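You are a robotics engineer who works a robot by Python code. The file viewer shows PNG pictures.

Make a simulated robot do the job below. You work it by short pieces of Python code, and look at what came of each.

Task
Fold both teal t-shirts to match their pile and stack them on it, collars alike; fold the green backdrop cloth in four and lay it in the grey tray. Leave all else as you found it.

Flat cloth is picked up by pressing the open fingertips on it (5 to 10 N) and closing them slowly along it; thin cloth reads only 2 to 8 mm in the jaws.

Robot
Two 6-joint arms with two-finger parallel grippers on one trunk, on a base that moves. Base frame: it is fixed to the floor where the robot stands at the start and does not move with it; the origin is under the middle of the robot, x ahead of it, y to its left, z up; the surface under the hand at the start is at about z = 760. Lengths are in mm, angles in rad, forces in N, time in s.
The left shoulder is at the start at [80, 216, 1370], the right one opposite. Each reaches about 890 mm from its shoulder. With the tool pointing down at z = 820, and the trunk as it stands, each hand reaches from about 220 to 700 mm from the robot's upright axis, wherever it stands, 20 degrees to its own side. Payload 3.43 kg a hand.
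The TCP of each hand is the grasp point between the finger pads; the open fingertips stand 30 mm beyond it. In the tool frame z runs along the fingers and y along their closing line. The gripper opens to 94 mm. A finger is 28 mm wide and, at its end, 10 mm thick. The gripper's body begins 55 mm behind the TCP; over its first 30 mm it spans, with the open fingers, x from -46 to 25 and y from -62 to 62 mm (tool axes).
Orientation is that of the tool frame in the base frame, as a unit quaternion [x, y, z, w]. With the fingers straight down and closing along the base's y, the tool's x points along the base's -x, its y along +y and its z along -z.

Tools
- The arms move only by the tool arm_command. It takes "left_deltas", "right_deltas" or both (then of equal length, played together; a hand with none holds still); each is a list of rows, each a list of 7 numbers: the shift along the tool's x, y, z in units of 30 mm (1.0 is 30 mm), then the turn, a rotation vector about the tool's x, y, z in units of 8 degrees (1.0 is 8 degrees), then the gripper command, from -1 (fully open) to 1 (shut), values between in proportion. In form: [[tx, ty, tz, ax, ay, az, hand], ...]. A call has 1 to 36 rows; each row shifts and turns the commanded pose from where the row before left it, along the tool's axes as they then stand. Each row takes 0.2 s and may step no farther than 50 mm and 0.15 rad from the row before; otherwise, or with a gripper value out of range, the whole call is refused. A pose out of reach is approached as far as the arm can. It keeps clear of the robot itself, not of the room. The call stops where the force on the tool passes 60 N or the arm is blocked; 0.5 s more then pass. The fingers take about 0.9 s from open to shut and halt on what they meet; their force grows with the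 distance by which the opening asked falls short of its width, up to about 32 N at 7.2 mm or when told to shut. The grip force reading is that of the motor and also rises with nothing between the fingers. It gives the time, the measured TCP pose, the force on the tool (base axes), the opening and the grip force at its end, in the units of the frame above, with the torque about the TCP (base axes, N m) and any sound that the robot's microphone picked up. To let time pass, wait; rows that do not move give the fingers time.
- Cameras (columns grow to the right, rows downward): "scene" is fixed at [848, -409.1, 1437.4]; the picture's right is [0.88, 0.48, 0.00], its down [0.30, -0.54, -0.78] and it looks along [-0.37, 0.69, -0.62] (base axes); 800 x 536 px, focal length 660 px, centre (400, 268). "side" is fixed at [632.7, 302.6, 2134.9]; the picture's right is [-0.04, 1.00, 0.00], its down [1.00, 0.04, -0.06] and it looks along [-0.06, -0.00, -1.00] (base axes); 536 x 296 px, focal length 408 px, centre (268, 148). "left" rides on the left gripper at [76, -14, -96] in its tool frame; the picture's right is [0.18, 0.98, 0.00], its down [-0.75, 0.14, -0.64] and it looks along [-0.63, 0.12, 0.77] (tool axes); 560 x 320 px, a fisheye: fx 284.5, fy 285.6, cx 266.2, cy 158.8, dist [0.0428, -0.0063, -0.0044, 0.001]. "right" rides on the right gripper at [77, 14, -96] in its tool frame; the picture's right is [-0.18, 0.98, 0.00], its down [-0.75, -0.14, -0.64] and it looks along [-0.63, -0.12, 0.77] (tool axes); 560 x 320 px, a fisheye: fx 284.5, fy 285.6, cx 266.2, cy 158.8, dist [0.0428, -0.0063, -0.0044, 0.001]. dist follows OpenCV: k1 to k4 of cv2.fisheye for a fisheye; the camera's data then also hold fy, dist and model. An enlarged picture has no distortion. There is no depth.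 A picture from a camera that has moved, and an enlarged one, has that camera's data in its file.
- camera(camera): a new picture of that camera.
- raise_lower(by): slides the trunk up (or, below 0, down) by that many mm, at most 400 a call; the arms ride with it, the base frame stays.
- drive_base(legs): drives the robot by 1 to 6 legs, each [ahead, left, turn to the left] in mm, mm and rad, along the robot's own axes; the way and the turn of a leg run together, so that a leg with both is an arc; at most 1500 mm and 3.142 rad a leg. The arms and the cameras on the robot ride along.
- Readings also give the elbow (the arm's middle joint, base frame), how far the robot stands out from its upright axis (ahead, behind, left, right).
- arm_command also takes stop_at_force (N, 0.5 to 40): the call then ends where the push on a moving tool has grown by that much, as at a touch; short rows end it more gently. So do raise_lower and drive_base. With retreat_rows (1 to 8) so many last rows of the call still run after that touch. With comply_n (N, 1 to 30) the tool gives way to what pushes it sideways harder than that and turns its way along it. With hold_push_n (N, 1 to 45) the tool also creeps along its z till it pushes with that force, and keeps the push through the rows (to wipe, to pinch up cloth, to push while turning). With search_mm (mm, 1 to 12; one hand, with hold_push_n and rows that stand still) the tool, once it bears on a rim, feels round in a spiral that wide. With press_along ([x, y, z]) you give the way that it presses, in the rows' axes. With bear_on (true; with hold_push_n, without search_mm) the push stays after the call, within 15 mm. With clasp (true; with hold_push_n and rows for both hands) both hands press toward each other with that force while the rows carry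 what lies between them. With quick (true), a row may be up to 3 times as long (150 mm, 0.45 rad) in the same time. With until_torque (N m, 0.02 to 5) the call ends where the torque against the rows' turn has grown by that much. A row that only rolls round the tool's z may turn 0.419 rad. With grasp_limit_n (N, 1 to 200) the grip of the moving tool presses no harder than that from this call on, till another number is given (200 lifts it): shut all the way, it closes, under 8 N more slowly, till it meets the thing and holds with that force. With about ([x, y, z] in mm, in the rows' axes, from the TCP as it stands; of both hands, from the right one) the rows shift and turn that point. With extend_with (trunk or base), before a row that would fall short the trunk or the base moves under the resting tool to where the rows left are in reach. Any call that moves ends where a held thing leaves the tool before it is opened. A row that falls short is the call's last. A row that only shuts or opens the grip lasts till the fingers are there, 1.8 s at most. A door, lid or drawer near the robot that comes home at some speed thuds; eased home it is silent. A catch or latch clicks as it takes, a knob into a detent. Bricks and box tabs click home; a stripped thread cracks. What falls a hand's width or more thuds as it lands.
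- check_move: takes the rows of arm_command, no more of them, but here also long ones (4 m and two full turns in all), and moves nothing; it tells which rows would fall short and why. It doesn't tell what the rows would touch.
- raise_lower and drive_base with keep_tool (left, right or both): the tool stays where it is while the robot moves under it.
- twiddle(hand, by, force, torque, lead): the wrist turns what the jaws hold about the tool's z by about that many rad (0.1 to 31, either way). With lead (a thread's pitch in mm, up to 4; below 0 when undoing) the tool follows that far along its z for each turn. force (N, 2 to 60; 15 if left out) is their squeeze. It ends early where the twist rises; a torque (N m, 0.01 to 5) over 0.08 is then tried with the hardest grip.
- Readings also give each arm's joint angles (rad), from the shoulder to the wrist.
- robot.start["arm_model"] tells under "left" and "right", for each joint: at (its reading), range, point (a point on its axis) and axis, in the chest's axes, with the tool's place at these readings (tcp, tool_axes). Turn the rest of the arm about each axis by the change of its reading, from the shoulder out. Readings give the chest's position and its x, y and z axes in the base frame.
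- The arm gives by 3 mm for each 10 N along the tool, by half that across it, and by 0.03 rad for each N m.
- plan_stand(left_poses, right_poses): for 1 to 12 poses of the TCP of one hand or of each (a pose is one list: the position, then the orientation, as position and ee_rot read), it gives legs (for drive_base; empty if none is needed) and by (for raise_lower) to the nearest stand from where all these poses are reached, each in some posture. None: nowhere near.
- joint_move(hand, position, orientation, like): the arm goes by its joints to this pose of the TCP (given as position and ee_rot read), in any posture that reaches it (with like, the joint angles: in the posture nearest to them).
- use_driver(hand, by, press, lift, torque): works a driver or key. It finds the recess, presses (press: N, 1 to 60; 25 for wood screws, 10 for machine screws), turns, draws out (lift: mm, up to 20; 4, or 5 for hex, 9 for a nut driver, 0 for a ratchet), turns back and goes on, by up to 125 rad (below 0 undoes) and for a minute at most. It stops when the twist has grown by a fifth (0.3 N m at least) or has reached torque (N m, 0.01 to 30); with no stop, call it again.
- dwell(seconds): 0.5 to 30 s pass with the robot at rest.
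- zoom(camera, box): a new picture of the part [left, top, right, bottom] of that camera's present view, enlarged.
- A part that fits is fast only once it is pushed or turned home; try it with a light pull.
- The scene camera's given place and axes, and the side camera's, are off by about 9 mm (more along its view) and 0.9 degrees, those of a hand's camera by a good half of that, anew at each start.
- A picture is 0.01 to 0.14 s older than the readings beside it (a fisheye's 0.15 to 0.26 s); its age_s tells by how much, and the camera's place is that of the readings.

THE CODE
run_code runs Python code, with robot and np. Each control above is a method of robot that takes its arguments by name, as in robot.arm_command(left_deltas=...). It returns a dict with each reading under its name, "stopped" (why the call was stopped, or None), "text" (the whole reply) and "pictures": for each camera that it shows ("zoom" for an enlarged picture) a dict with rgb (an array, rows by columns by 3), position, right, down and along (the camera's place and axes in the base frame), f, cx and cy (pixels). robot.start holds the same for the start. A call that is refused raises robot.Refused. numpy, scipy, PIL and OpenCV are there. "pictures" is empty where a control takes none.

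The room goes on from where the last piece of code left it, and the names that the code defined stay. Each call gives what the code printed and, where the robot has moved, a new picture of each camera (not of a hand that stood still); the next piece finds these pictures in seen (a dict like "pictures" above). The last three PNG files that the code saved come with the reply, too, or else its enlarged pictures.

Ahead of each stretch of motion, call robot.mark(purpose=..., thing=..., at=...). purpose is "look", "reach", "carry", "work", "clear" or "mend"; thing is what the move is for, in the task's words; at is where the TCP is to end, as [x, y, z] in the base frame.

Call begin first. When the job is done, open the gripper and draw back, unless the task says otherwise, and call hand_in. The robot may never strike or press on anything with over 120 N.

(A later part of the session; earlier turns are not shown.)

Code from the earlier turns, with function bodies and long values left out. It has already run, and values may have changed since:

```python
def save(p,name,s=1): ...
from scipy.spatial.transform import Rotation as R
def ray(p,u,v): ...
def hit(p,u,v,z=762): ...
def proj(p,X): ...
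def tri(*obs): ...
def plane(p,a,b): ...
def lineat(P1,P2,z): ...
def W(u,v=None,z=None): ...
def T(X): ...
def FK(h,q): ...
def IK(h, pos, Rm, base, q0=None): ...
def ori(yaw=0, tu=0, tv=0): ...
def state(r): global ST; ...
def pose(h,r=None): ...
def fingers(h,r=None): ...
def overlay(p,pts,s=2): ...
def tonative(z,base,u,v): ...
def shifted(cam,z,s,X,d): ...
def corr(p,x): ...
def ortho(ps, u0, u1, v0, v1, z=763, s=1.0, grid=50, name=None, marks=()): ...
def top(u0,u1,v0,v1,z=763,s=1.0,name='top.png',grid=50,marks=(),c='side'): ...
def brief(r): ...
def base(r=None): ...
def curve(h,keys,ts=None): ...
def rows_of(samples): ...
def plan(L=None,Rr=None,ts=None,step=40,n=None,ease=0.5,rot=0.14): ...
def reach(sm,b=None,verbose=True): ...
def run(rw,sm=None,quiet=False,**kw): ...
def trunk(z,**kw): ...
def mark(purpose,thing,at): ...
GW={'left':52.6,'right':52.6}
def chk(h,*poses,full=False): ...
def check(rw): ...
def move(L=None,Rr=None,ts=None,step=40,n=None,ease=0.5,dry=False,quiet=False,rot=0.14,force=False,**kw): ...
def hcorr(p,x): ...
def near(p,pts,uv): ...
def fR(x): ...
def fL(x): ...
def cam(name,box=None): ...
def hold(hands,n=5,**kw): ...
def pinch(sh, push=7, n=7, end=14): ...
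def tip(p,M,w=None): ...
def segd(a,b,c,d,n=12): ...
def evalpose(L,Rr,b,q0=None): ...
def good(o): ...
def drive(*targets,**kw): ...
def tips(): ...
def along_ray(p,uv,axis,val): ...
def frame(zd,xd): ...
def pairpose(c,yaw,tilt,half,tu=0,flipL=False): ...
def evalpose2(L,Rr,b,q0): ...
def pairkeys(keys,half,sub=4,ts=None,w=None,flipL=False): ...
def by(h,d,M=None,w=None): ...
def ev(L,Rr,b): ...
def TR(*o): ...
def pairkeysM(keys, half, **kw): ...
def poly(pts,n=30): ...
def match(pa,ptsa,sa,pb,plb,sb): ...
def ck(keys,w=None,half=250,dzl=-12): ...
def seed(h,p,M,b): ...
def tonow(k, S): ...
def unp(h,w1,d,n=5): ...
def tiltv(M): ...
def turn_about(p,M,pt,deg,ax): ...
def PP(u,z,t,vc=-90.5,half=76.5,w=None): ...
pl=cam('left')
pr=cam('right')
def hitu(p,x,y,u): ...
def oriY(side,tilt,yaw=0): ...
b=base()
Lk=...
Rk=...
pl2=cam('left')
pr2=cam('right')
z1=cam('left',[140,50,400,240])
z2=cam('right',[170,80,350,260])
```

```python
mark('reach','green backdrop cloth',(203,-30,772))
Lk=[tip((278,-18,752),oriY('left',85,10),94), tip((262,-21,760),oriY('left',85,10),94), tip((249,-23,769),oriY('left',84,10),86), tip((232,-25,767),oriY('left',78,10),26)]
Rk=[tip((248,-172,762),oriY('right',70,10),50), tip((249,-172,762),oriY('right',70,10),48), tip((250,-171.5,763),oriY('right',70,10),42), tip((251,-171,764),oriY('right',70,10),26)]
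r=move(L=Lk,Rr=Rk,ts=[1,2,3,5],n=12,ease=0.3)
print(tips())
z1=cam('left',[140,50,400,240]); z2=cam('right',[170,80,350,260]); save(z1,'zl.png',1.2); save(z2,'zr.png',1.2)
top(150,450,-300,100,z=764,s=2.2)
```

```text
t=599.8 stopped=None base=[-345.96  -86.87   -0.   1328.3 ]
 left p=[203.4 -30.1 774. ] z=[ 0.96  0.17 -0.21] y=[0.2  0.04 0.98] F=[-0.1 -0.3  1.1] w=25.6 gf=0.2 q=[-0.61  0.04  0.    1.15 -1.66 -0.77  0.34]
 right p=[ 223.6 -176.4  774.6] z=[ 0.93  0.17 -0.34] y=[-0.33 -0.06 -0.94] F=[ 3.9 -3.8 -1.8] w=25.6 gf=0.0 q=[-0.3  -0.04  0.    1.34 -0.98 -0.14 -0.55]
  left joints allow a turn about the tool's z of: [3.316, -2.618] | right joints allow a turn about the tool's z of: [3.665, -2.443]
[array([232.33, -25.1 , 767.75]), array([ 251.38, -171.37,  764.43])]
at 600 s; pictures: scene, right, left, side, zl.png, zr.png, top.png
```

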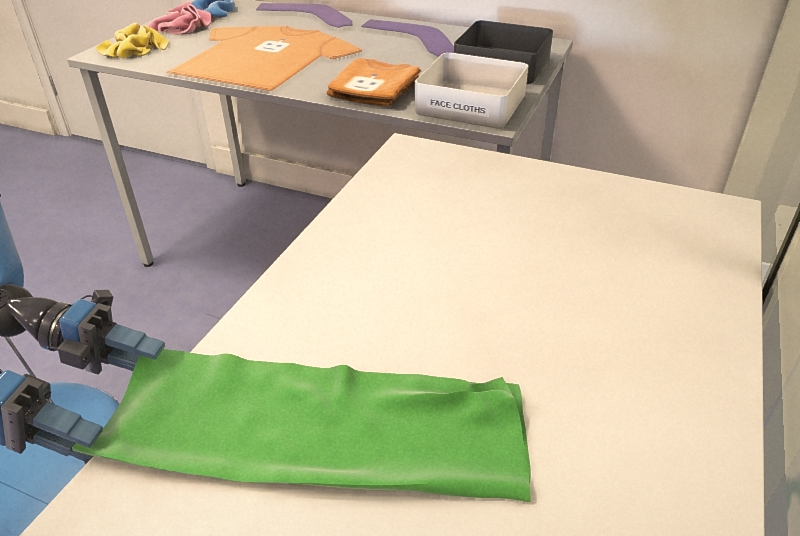

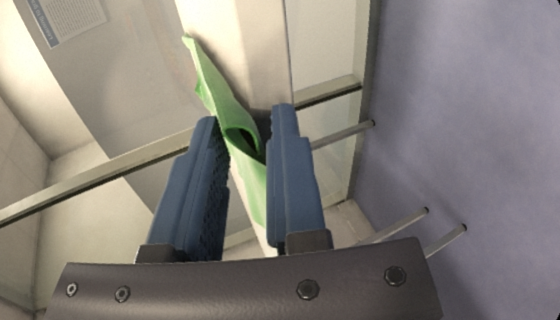

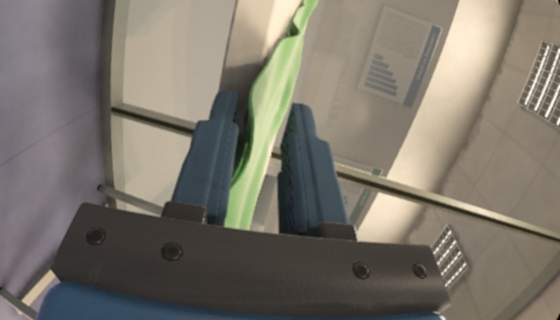

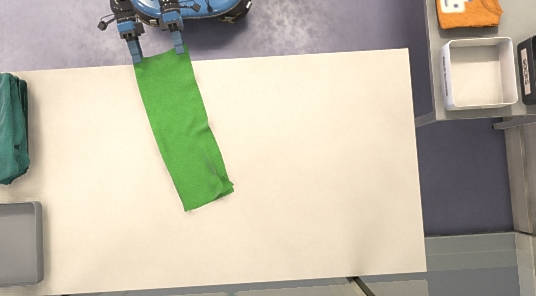

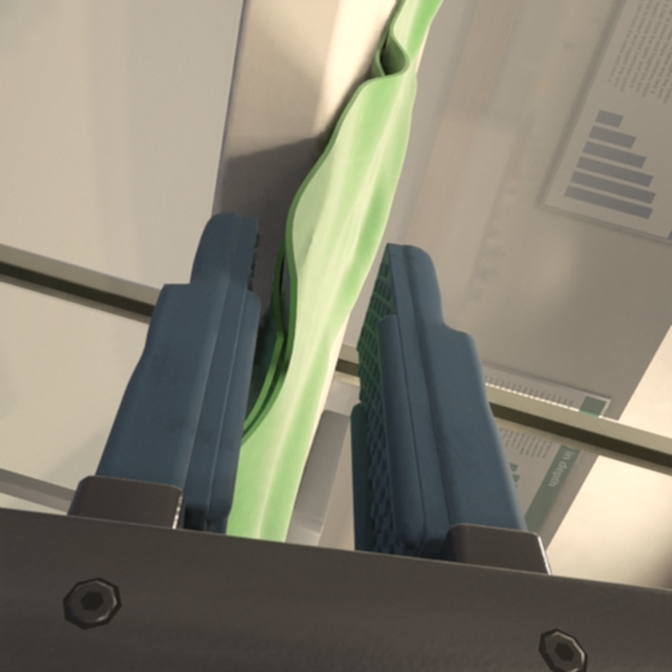

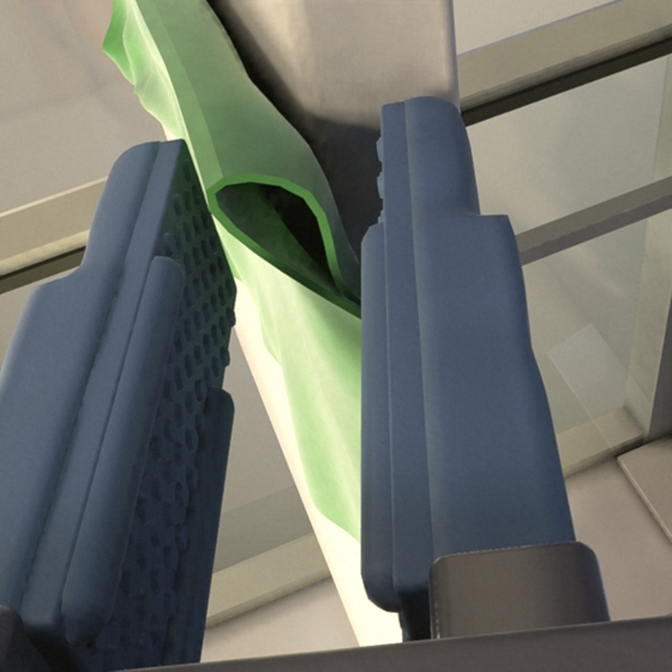

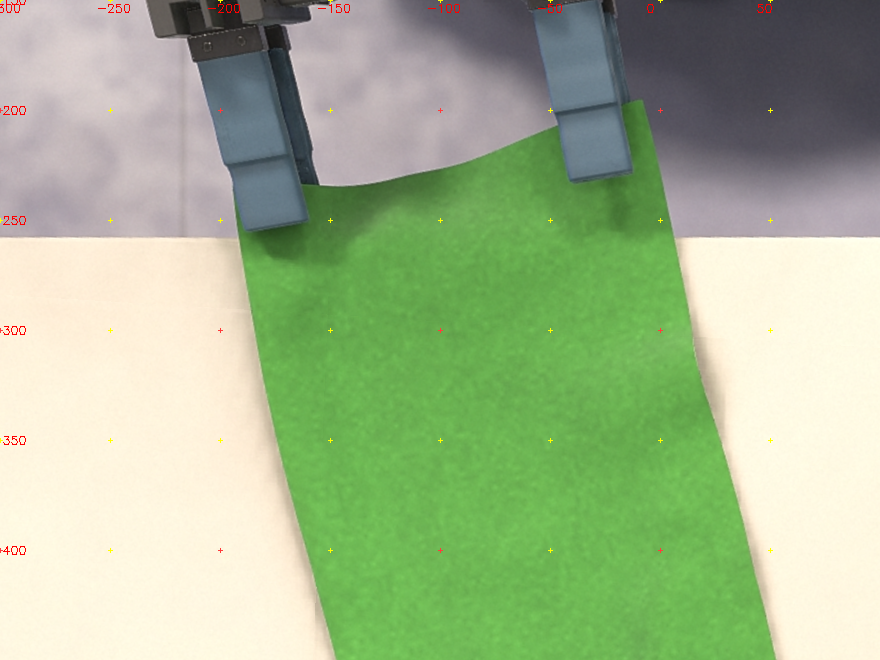

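```python
Lk=[tip((227,-26,766),oriY('left',74,10),0)]
Rk=[tip((251,-171,765),oriY('right',70,10),0)]
r=move(L=Lk,Rr=Rk,n=3,ease=0.3,quiet=True)
r=state(robot.arm_command(left_deltas=[[0,0,0,0,0,0,1]]*2,right_deltas=[[0,0,0,0,0,0,1]]*2)); brief(r)
b=base()
for (u,z,t,cz) in [(225,900,62,1328),(215,1000,62,1328),(210,1086,65,1328),(210,1086,70,1328),(200,1086,70,1328),(200,1086,60,1328),(210,1086,55,1328),(360,1086,55,1328),(400,1086,50,1328)]:
    bb=b.copy(); bb[3]=cz
    L_,R_=PP(u,z,t,vc=-90,half=74)
    o=evalpose(L_,R_,bb); print(u,z,t,ev(L_,R_,bb),np.round(o['left']['q'],2),o['aa'])
```

```text
t=601.3 stopped=None base=[-345.86  -86.88   -0.   1328.3 ]
 left p=[198.4 -31.4 773.6] z=[ 0.95  0.17 -0.27] y=[0.27 0.04 0.96] F=[-0.6  0.5 -0.4] w=6.3 gf=31.9 q=[-0.61  0.02  0.    1.22 -1.51 -0.76  0.18]
 right p=[ 223.5 -175.5  775.4] z=[ 0.93  0.16 -0.34] y=[-0.34 -0.06 -0.94] F=[ 3.1 -3.9  0.2] w=2.9 gf=32.3 q=[-0.31 -0.04  0.    1.35 -0.96 -0.15 -0.58]
  left joints allow a turn about the tool's z of: [3.142, -2.793] | right joints allow a turn about the tool's z of: [3.665, -2.443]
225 900 62 (True, {'left': (0, 97, 281, 964), 'right': (0, 97, 281, 964)}) [-0.47 -0.1   0.    1.93 -0.55 -0.88 -0.96] 148
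215 1000 62 (True, {'left': (0, 96, 282, 965), 'right': (0, 97, 283, 965)}) [-0.48 -0.04  0.    2.19 -0.46 -1.17 -1.13] 148
210 1086 65 (True, {'left': (0, 96, 285, 969), 'right': (0, 97, 285, 969)}) [-0.5   0.07  0.    2.35 -0.46 -1.37 -1.24] 148
210 1086 70 (True, {'left': (0, 93, 283, 966), 'right': (0, 94, 283, 966)}) [-0.51  0.02  0.    2.34 -0.51 -1.23 -1.19] 148
200 1086 70 (True, {'left': (0, 93, 283, 966), 'right': (0, 94, 283, 965)}) [-0.53 -0.01  0.    2.37 -0.53 -1.24 -1.18] 148
200 1086 60 (True, {'left': (0, 101, 286, 972), 'right': (0, 101, 286, 972)}) [-0.5   0.11  0.    2.38 -0.43 -1.51 -1.27] 148
210 1086 55 (True, {'left': (0, 118, 288, 980), 'right': (0, 119, 288, 980)}) [-0.47  0.2   0.    2.34 -0.38 -1.63 -1.31] 148
360 1086 55 (True, {'left': (0, 139, 297, 1026), 'right': (0, 139, 297, 1026)}) [-0.32  0.49  0.    1.85 -0.27 -1.41 -1.34] 148
400 1086 50 (True, {'left': (0, 139, 298, 1056), 'right': (0, 139, 298, 1056)}) [-0.29  0.63  0.    1.66 -0.22 -1.44 -1.35] 148
at 601 s; pictures: scene, right, left, side
```

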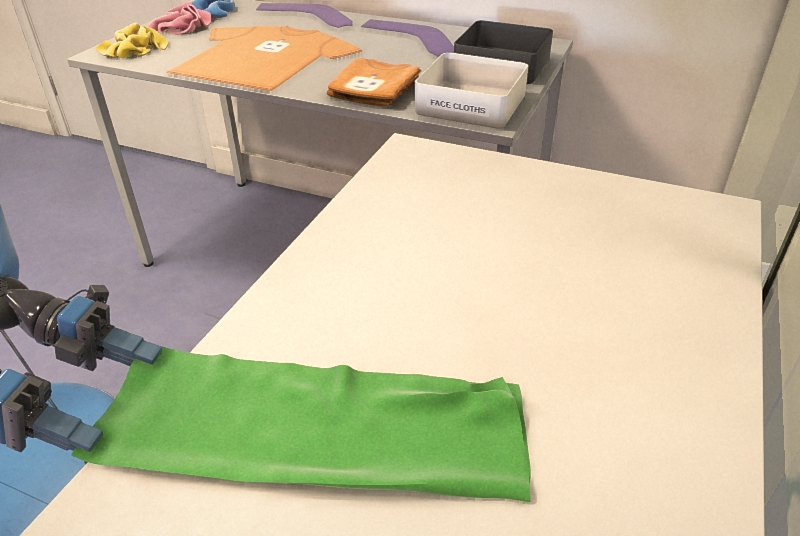

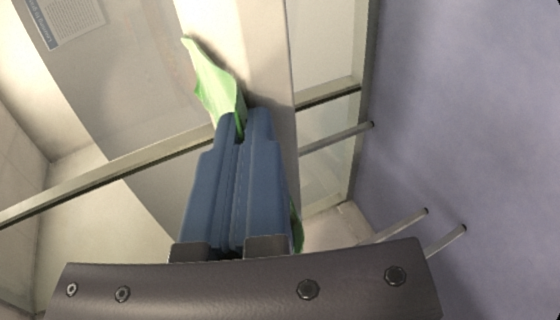

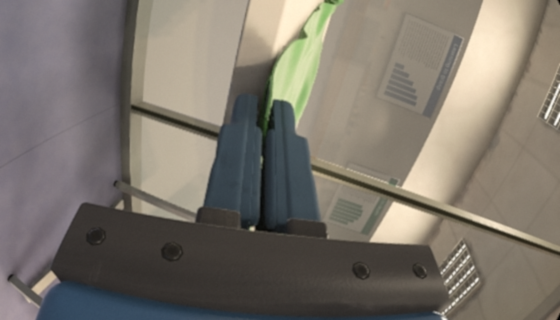

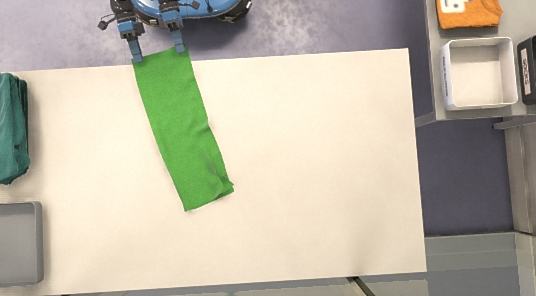

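```python
z1=cam('left',[210,60,340,200]); z2=cam('right',[180,70,320,260]); save(z1,'zl.png',1.2); save(z2,'zr.png',1.2)
top(150,330,-230,50,z=766,s=3.2)
```

```text
at 601 s; pictures: zl.png, zr.png, top.png
```

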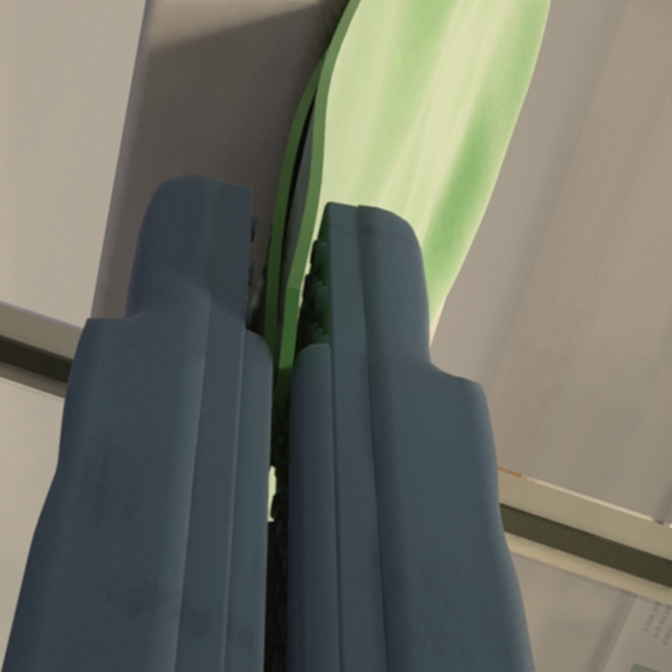

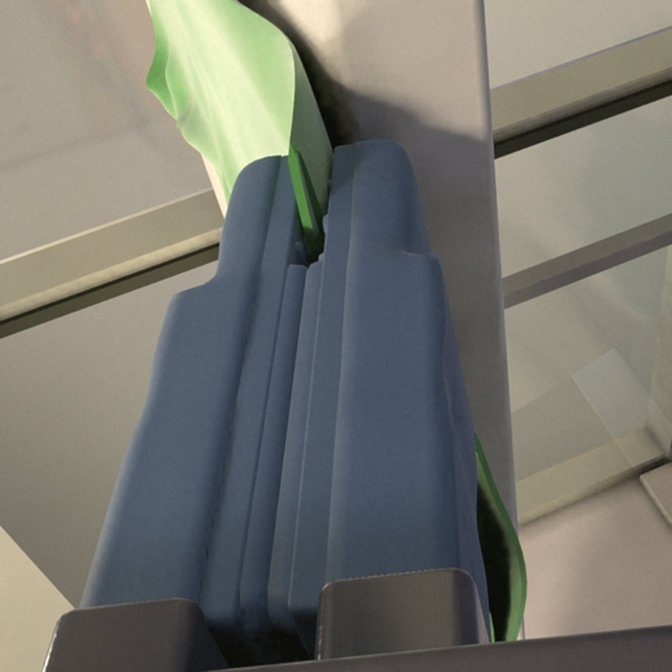

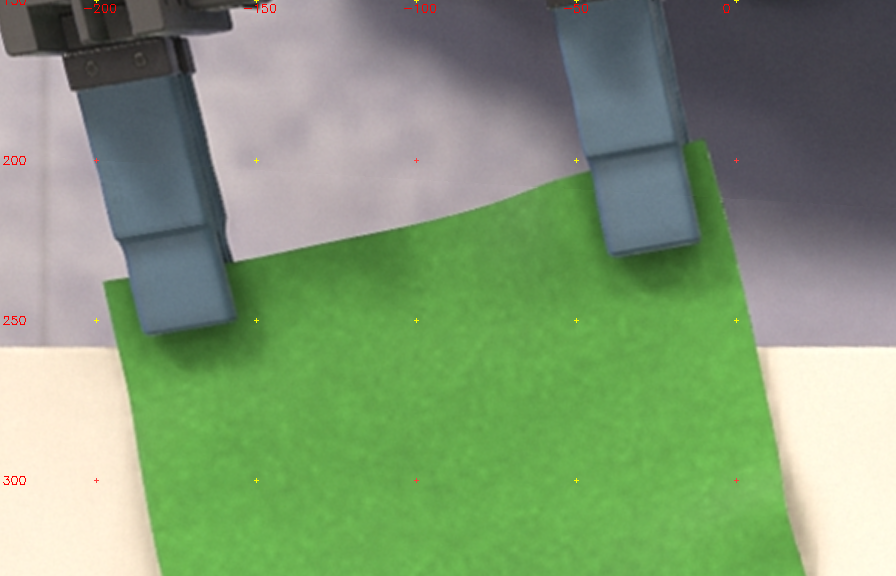

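```python
def P2(u,z,t,vc=-90,yaw=0,w=None,half=73.5,dl=10):
    Rz=R.from_euler('z',yaw,degrees=True).as_matrix()
    Ml=oriY('left',t,yaw-1.5); Mr=oriY('right',t,yaw-2.5); c=np.array([u,vc,z],float)
    return tip(c+Rz@[0,half,0]+0.5*dl*Ml[:,2],Ml,w), tip(c-Rz@[0,half,0]-0.5*dl*Mr[:,2],Mr,w)
def mv2(keys,**kw):
    ks=[P2(*k) if isinstance(k,tuple) else P2(**k) for k in keys]
    return move(L=[k[0] for k in ks],Rr=[k[1] for k in ks],**kw)
mark('work','green backdrop cloth',(180,-90,1268))
r=mv2([(232,850,66,-97,10),(222,970,64,-92,4),(208,1088,64,-88,0)],step=36)
r=trunk(1497)
print(tips())
save(cam('scene',[0,0,500,536]),'s.png',1.2)
```

```text
t=604.2 stopped=None base=[-345.96  -86.87   -0.   1328.3 ]
 left p=[ 185.8  -11.7 1098.9] z=[ 0.9  -0.03 -0.44] y=[ 0.44 -0.01  0.9 ] F=[-1.8 -1.2 -0.7] w=6.1 gf=31.4 q=[-0.46  0.09  0.    2.36 -0.39 -1.38 -1.29]
 right p=[ 175.8 -161.  1103.5] z=[ 0.9  -0.04 -0.44] y=[-0.44  0.02 -0.9 ] F=[ 3.8 -3.4 -1.9] w=2.9 gf=32.3 q=[-0.52  0.1   0.    2.36 -0.5  -1.43 -1.22]
  left joints allow a turn about the tool's z of: [1.571, -4.189] | right joints allow a turn about the tool's z of: [4.189, -1.745]
t=607.1 stopped=None base=[-345.96  -86.87   -0.   1496.3 ]
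 left p=[ 185.3  -11.7 1266.7] z=[ 0.9  -0.02 -0.44] y=[ 0.44 -0.01  0.9 ] F=[-2.4 -0.2 -1.5] w=6.1 gf=32.7 q=[-0.46  0.08  0.    2.36 -0.39 -1.38 -1.29]
 right p=[ 175.9 -161.2 1271.2] z=[ 0.9  -0.04 -0.44] y=[-0.44  0.02 -0.9 ] F=[ 4.2 -4.4 -0.1] w=2.9 gf=31.9 q=[-0.52  0.1   0.    2.36 -0.5  -1.43 -1.22]
[array([ 212.27,  -12.43, 1253.48]), array([ 202.79, -162.27, 1257.99])]
at 608 s; pictures: scene, right, left, side, s.png
```

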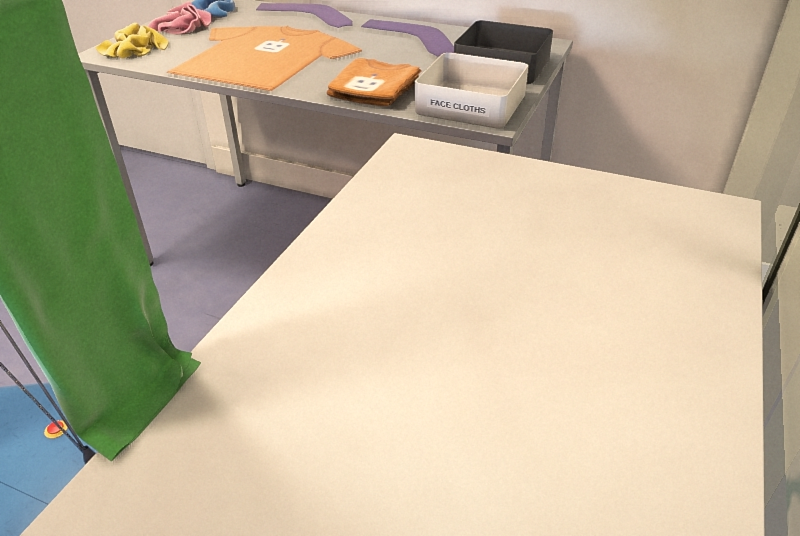

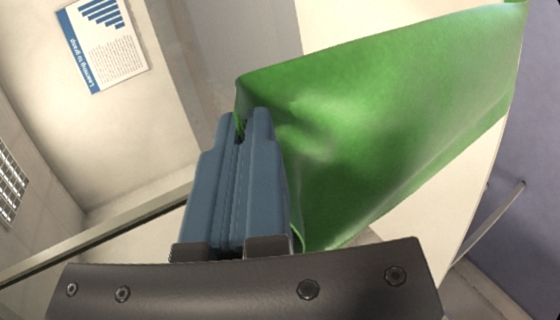

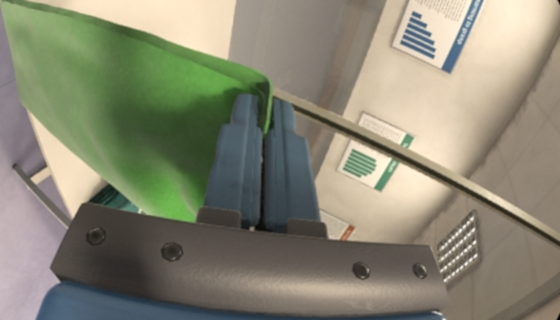

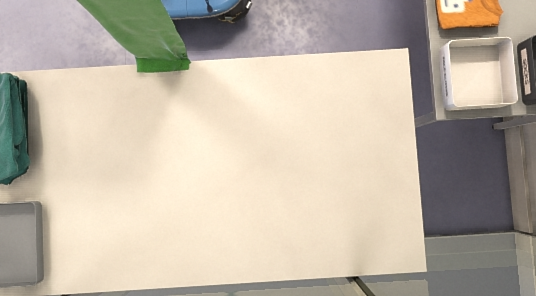

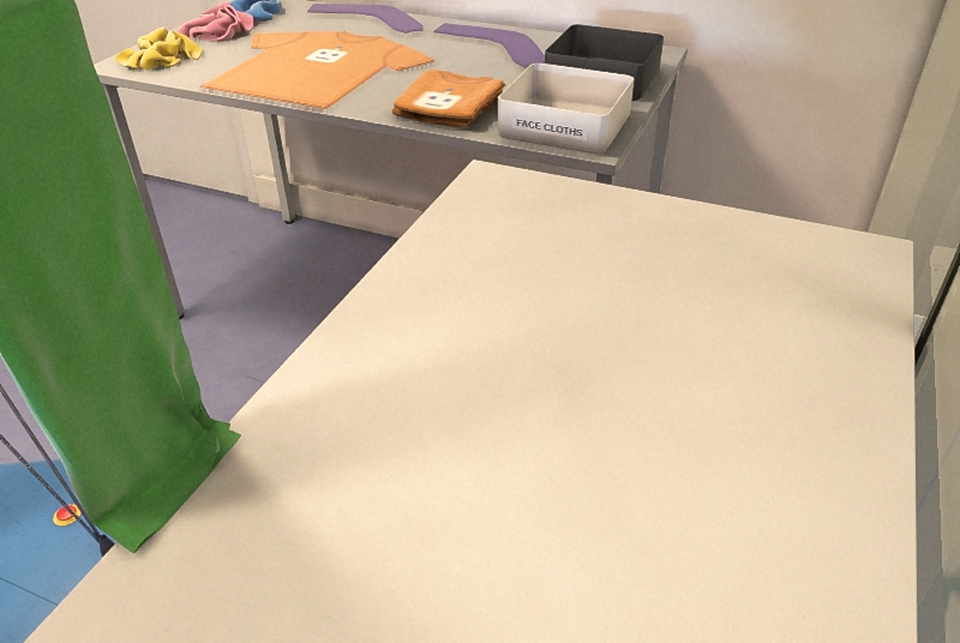

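```python
save(cam('scene',[40,280,280,480]),'s.png',1.2)
top(170,330,-230,50,z=763,s=3)
```

```text
at 612 s; pictures: s.png, top.png
```

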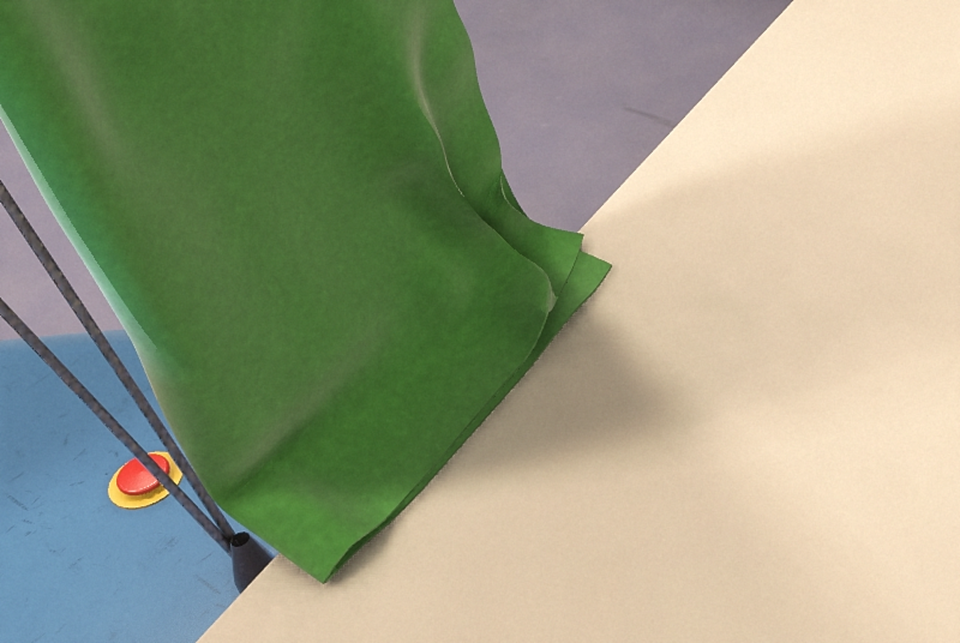

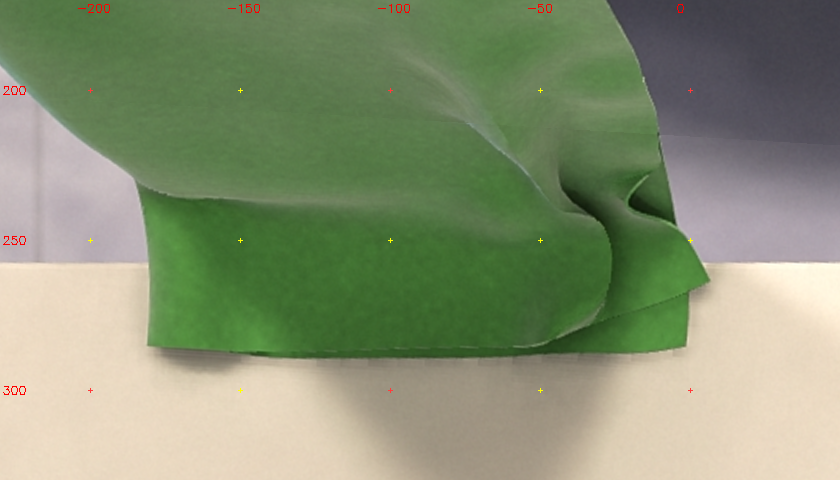

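```python
mark('work','green backdrop cloth',(125,-87,1268))
b=base(); r=drive((b[0]-58,b[1],0))
print(tips())
save(cam('scene',[0,230,300,500]),'s.png',1.2)
top(100,330,-260,80,z=745,s=2.6)
```

```text
t=614.0 stopped=None base=[-402.96  -90.21   -0.01 1496.4 ]
 left p=[ 122.1  -10.7 1270.9] z=[ 0.9  -0.02 -0.44] y=[ 0.44 -0.01  0.9 ] F=[-1.  -1.6 -1.3] w=6.1 gf=32.7 q=[-0.46  0.09  0.    2.36 -0.39 -1.38 -1.29]
 right p=[ 112.7 -159.7 1274.7] z=[ 0.9  -0.03 -0.43] y=[-0.43  0.02 -0.9 ] F=[ 3.2 -4.4 -0.4] w=2.9 gf=32.1 q=[-0.52  0.1   0.    2.36 -0.5  -1.43 -1.22]
[array([ 149.14,  -11.39, 1257.84]), array([ 139.72, -160.67, 1261.66])]
at 617 s; pictures: scene, right, left, side, s.png, top.png
```

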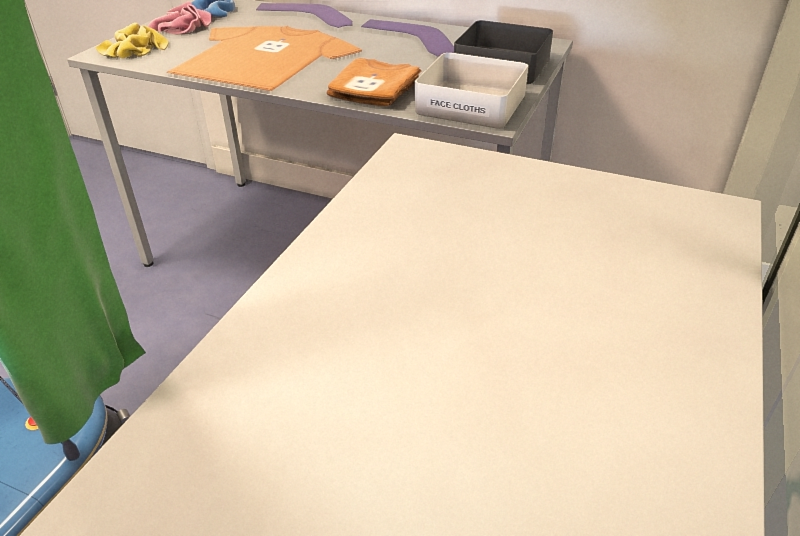

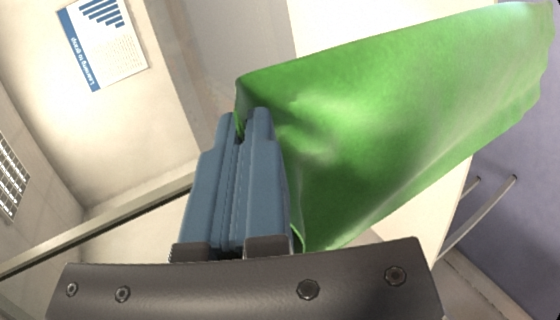

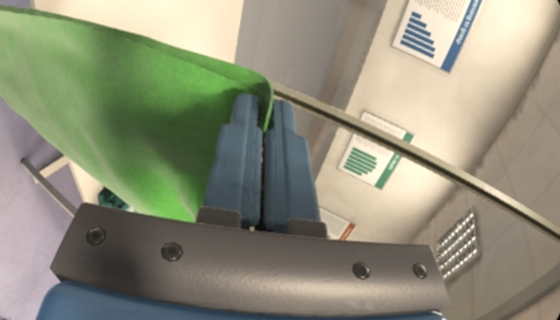

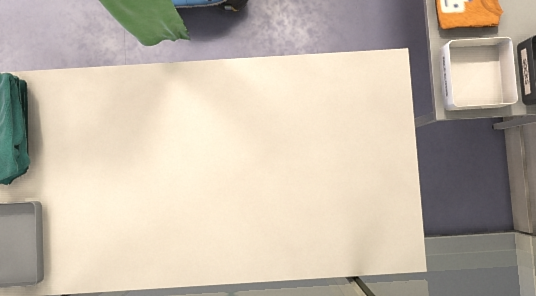

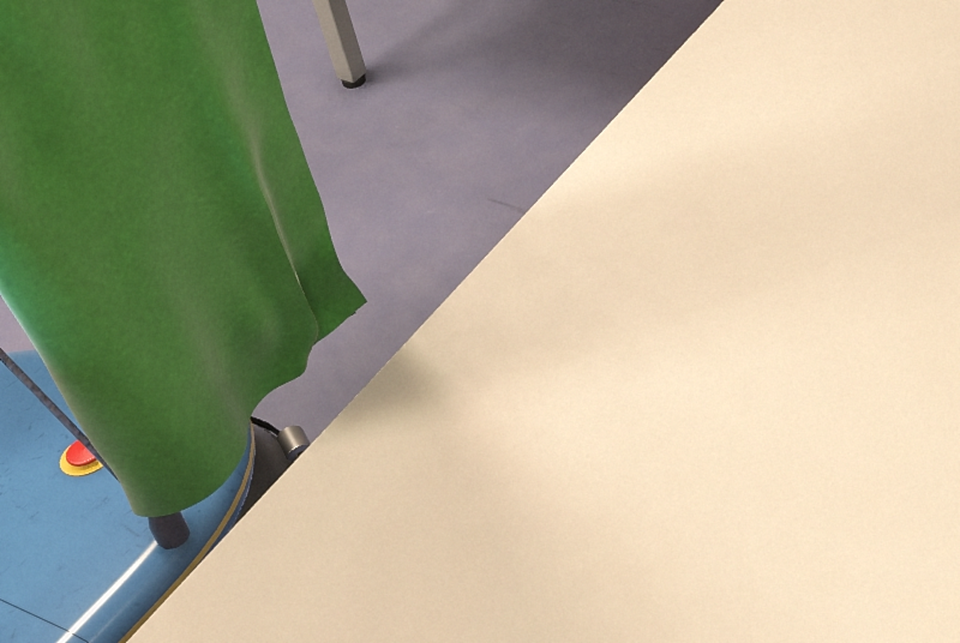

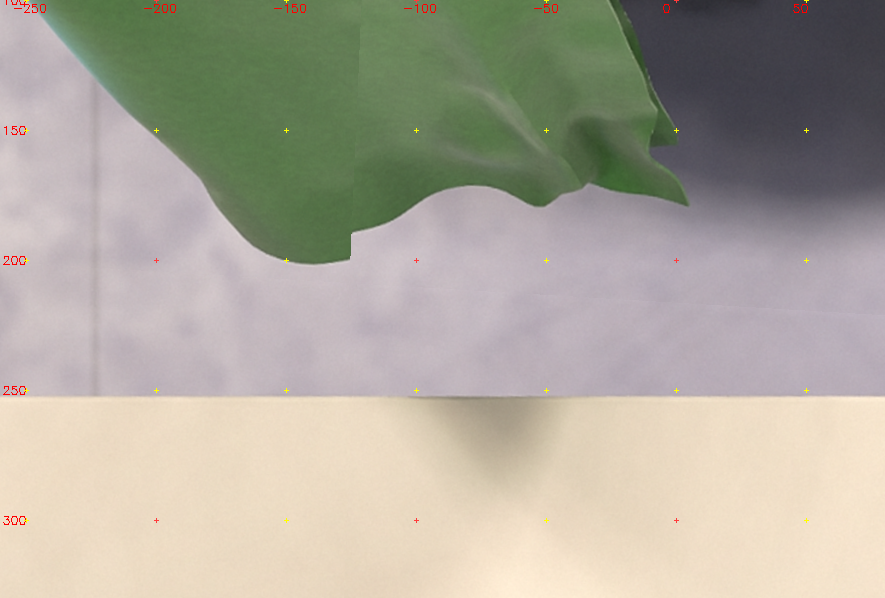

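```python
ps=cam('scene',[0,280,240,480]); pd=cam('side',[90,0,230,70])
save(ps,'s.png',1); save(pd,'d.png',1.6); print(ps['rgb'].shape,pd['rgb'].shape)
pr=cam('right',[420,0,560,160]); save(pr,'zr.png',1.2)
```

```text
(536, 800, 3) (296, 536, 3)
at 617 s; pictures: s.png, d.png, zr.png
```

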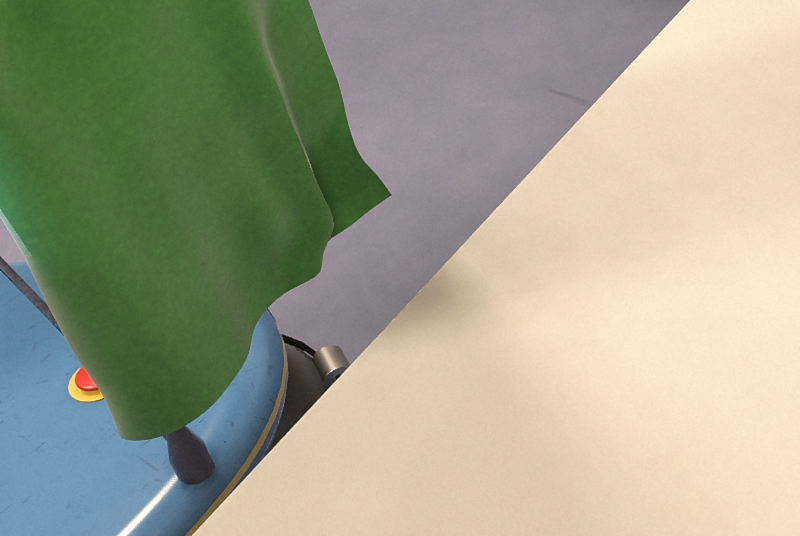

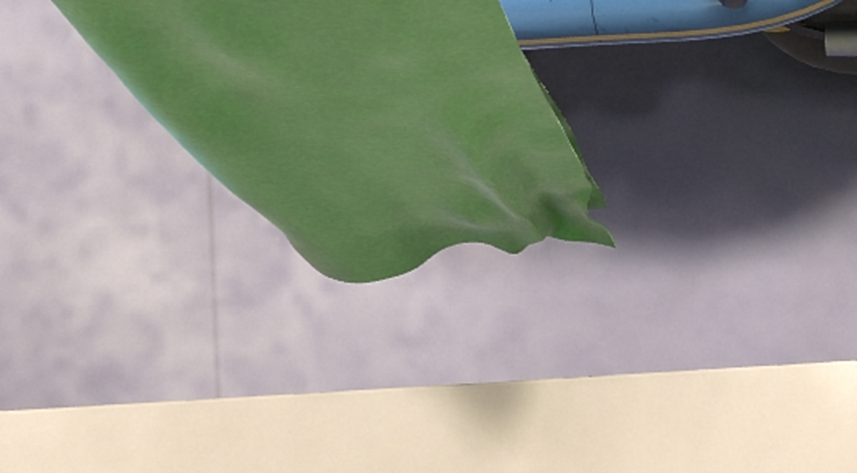

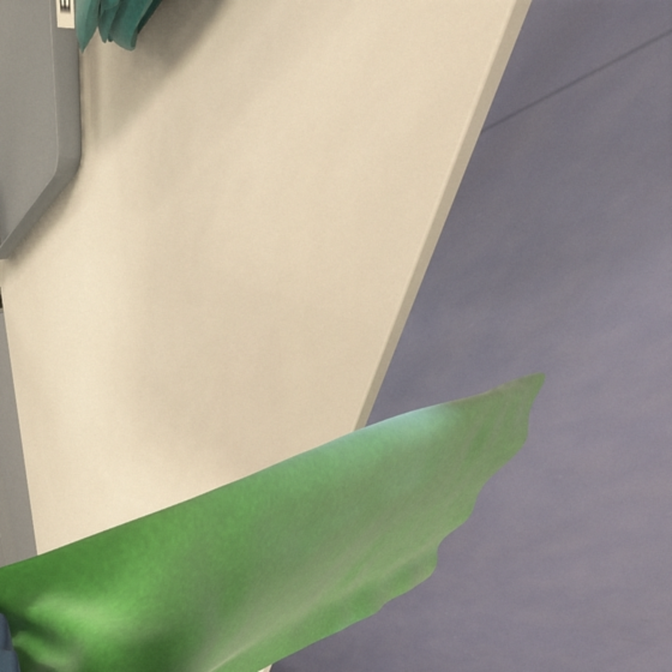

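```python
print('left top-layer corner',TR((ps,391,194),(pd,615/1.6,247/1.6)))
print('bump',TR((ps,321,272),(pd,514/1.6,253/1.6)))
print('right corner',hitu(pr,545/1.2,373/1.2,140),hitu(pr,545/1.2,373/1.2,160),TR((ps,122,437),(pr,545/1.2,373/1.2)))
for bu in (-250,-200,-150):
  for (u,z,t,cz) in [(400,1250,60,1497),(470,1200,55,1497),(540,1120,50,1497),(610,1027,45,1497),(610,1027,45,1400),(610,1027,45,1330),(357,783,50,1330),(357,783,50,1400)]:
    L_,R_=P2(u,z,t); print(bu,u,z,t,cz,ev(L_,R_,np.array([bu,-90,0,cz])))
```

```text
left top-layer corner (array([174. ,   1.9, 730.8]), [0.4, 0.4])
bump (array([173.3, -56.4, 726.2]), [1.3, 1.3])
right corner [ 140.  -183.8  799.8] [ 160.  -175.2  710.6] (array([ 157. , -176.8,  723.6]), [0.4, 0.4])
-250 400 1250 60 1497 (True, {'left': (0, 181, 294, 1164), 'right': (0, 180, 293, 1164)})
-250 470 1200 55 1497 (True, {'left': (0, 198, 297, 1185), 'right': (0, 196, 297, 1185)})
-250 540 1120 50 1497 (True, {'left': (0, 215, 298, 1219), 'right': (0, 214, 298, 1217)})
-250 610 1027 45 1497 (False, {'left': (18, 239, 298, 1336), 'right': (12, 239, 298, 1338)})
-250 610 1027 45 1400 (True, {'left': (0, 169, 298, 1216), 'right': (0, 169, 298, 1208)})
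-250 610 1027 45 1330 (True, {'left': (0, 140, 298, 1149), 'right': (0, 140, 298, 1144)})
-250 357 783 50 1330 (True, {'left': (0, 103, 286, 971), 'right': (0, 100, 286, 970)})
-250 357 783 50 1400 (True, {'left': (0, 122, 288, 1044), 'right': (0, 117, 287, 1043)})
-200 400 1250 60 1497 (True, {'left': (0, 165, 290, 1151), 'right': (0, 163, 289, 1151)})
-200 470 1200 55 1497 (True, {'left': (0, 184, 294, 1166), 'right': (0, 182, 294, 1166)})
-200 540 1120 50 1497 (True, {'left': (0, 200, 297, 1189), 'right': (0, 199, 297, 1188)})
-200 610 1027 45 1497 (True, {'left': (0, 227, 298, 1254), 'right': (0, 224, 298, 1247)})
-200 610 1027 45 1400 (True, {'left': (0, 169, 298, 1152), 'right': (0, 169, 298, 1149)})
-200 610 1027 45 1330 (True, {'left': (0, 140, 298, 1095), 'right': (0, 140, 298, 1094)})
-200 357 783 50 1330 (True, {'left': (0, 96, 282, 966), 'right': (0, 94, 282, 966)})
-200 357 783 50 1400 (True, {'left': (0, 102, 283, 1037), 'right': (0, 100, 283, 1037)})
-150 400 1250 60 1497 (True, {'left': (0, 135, 286, 1141), 'right': (0, 134, 285, 1142)})
-150 470 1200 55 1497 (True, {'left': (0, 168, 291, 1151), 'right': (0, 167, 290, 1152)})
-150 540 1120 50 1497 (True, {'left': (0, 185, 295, 1166), 'right': (0, 184, 294, 1166)})
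-150 610 1027 45 1497 (True, {'left': (0, 209, 298, 1204), 'right': (0, 207, 298, 1201)})
-150 610 1027 45 1400 (True, {'left': (0, 165, 298, 1114), 'right': (0, 165, 298, 1113)})
-150 610 1027 45 1330 (True, {'left': (0, 140, 298, 1059), 'right': (0, 140, 298, 1059)})
-150 357 783 50 1330 (True, {'left': (0, 91, 276, 967), 'right': (0, 89, 278, 967)})
-150 357 783 50 1400 (True, {'left': (0, 100, 278, 1036), 'right': (0, 98, 279, 1036)})
at 617 s; pictures: none, as the robot has not moved
```

```python
for (u,z,t) in [(300,783,50),(330,783,50),(400,860,50),(560,1027,45)]:
    L_,R_=P2(u,z,t); print(u,z,t,ev(L_,R_,np.array([-145,-90,0,1497])))
mark('work','green backdrop cloth',(378,-87,1270))
r=drive((-145,-90,0))
print(tips())
save(cam('scene',[0,200,420,520]),'s.png',1.2)
top(170,470,-260,80,z=762,s=2.6)
```

```text
300 783 50 (True, {'left': (0, 107, 280, 1133), 'right': (0, 104, 281, 1133)})
330 783 50 (True, {'left': (0, 110, 281, 1133), 'right': (0, 109, 281, 1133)})
400 860 50 (True, {'left': (0, 114, 283, 1134), 'right': (0, 112, 282, 1134)})
560 1027 45 (True, {'left': (0, 190, 296, 1172), 'right': (0, 188, 295, 1170)})
t=619.3 stopped=None base=[-145.95  -89.45    0.01 1496.3 ]
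 left p=[ 392.5   -7.9 1267. ] z=[ 0.9  -0.02 -0.44] y=[ 0.44 -0.    0.9 ] F=[-2.3 -1.2 -1.3] w=6.1 gf=32.1 q=[-0.46  0.09  0.    2.36 -0.39 -1.38 -1.29]
 right p=[ 383.7 -156.9 1270.8] z=[ 0.9  -0.03 -0.44] y=[-0.44  0.02 -0.9 ] F=[ 4.1 -3.8 -1.1] w=2.9 gf=32.0 q=[-0.52  0.1   0.    2.36 -0.5  -1.43 -1.22]
[array([ 419.43,   -8.51, 1253.77]), array([ 410.59, -157.78, 1257.56])]
at 623 s; pictures: scene, right, left, side, s.png, top.png
```

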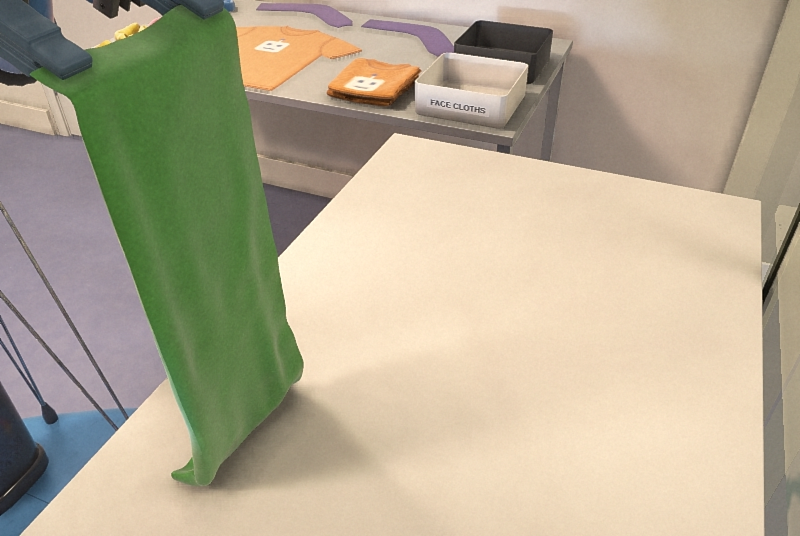

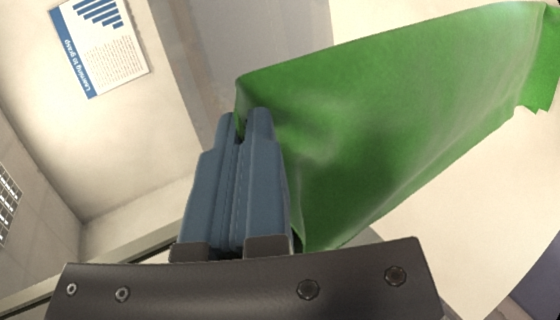

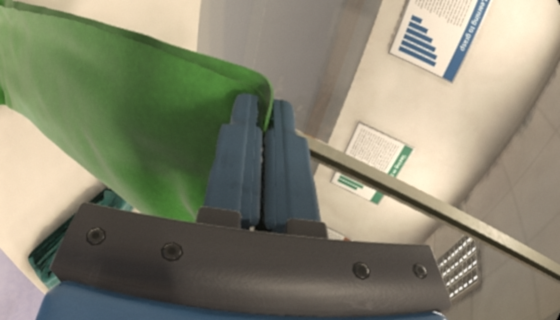

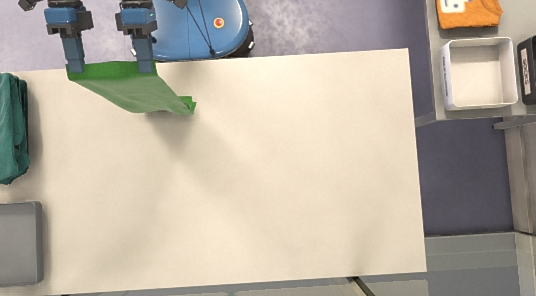

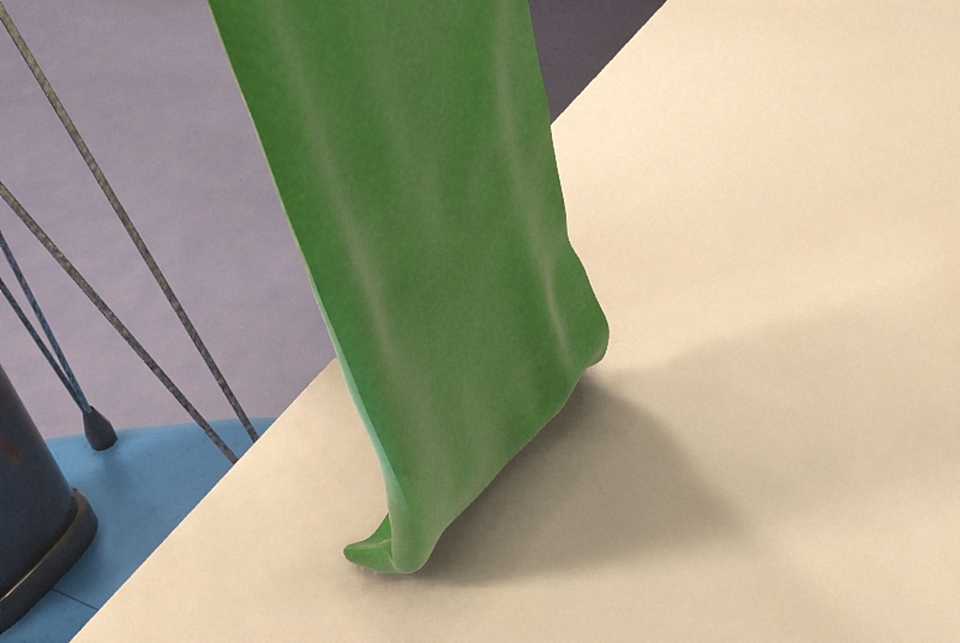

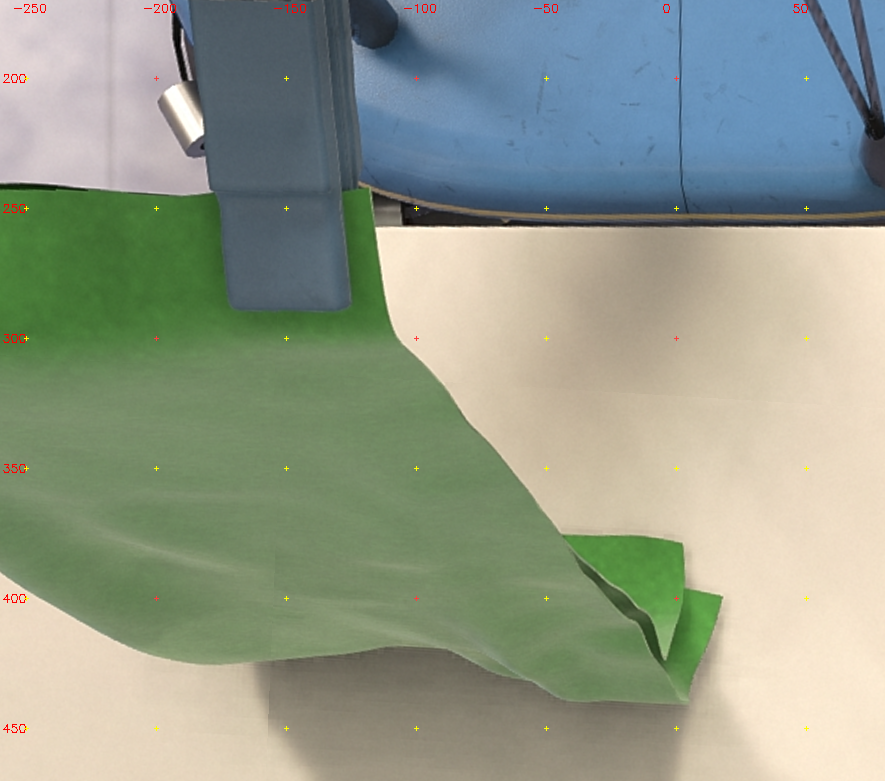

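```python
ps=cam('scene',[140,410,280,510]); save(ps,'s.png',1)
pr=cam('right',[460,0,560,130]); save(pr,'zr.png',1.2)
pl=cam('left',[0,0,110,130]); save(pl,'zl.png',1.2)
print(T(hit(cam('scene'),172,476,765)))
```

```text
[ 369.48 -172.36  765.  ]
at 623 s; pictures: s.png, zr.png, zl.png
```

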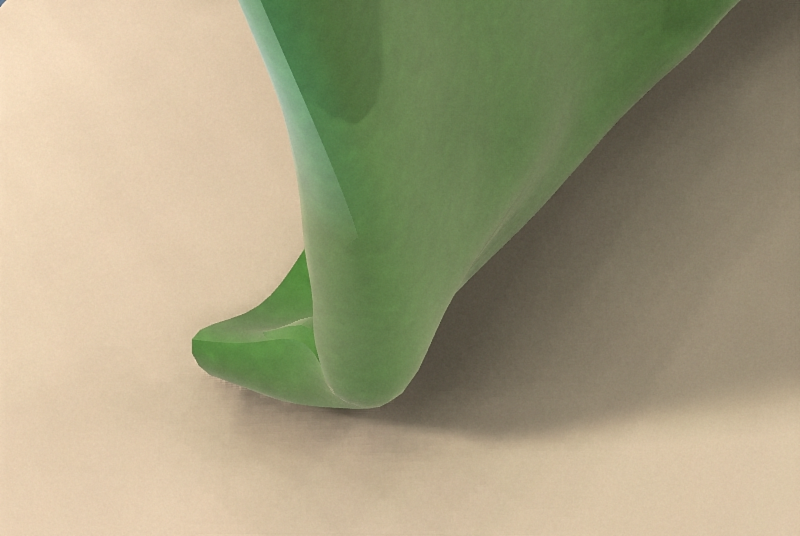

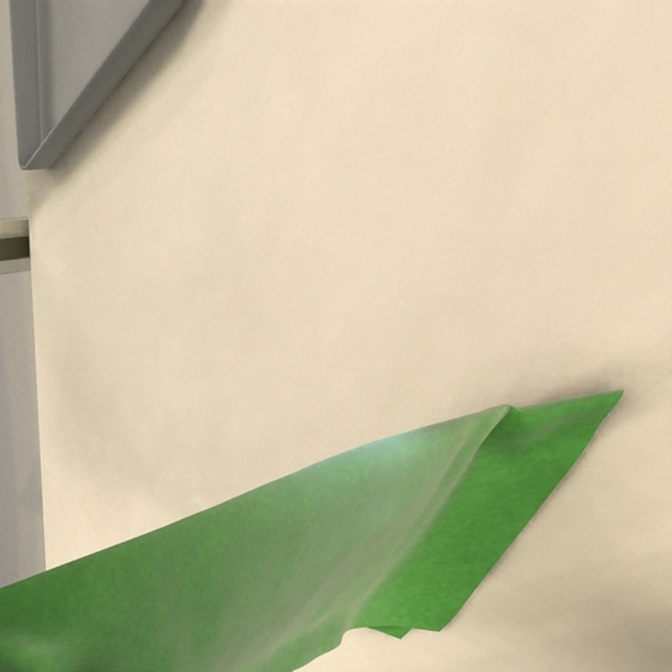

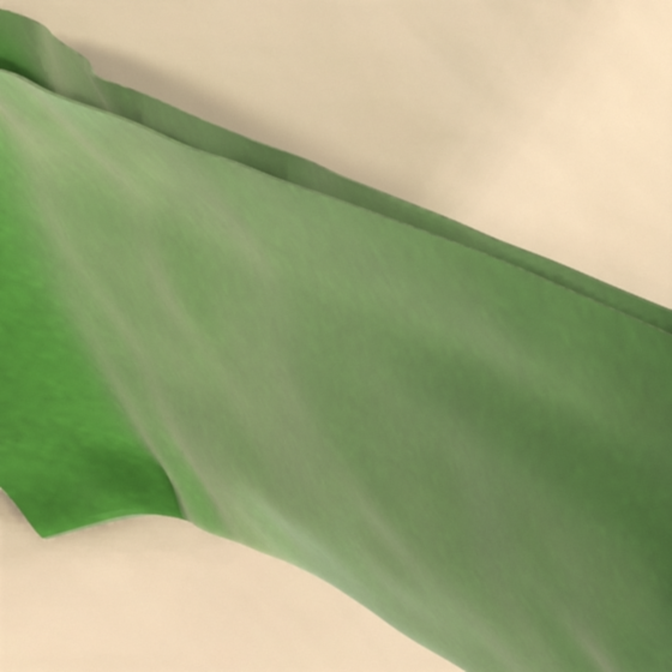

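```python
mark('work','green backdrop cloth',(622,-83,1050))
r=mv2([(490,1187,58,-83,0.3),(570,1108,54,-83,0.3),(644,1032,50,-83,0.3)],step=30)
print(tips())
save(cam('scene',[100,200,520,520]),'s.png',1.2)
top(330,720,-260,80,z=762,s=2.2)
```

```text
t=626.1 stopped=None base=[-146.35  -89.41    0.01 1496.3 ]
 left p=[ 622.2   -9.5 1049.5] z=[ 0.77 -0.02 -0.64] y=[ 0.64 -0.01  0.77] F=[-1.   0.4 -0.9] w=5.9 gf=31.9 q=[-0.25  0.57  0.    1.02 -0.26 -0.74 -1.23]
 right p=[ 615.8 -155.4 1055.9] z=[ 0.77 -0.03 -0.64] y=[-0.64  0.03 -0.77] F=[ 2.3 -2.9  0.1] w=2.9 gf=31.5 q=[-0.28  0.56  0.    1.05 -0.35 -0.79 -1.11]
  left joints allow a turn about the tool's z of: [1.745, -4.189] | right joints allow a turn about the tool's z of: [4.014, -1.92]
[array([ 645.22,   -9.97, 1030.32]), array([ 638.93, -156.27, 1036.75])]
at 627 s; pictures: scene, right, left, side, s.png, top.png
```

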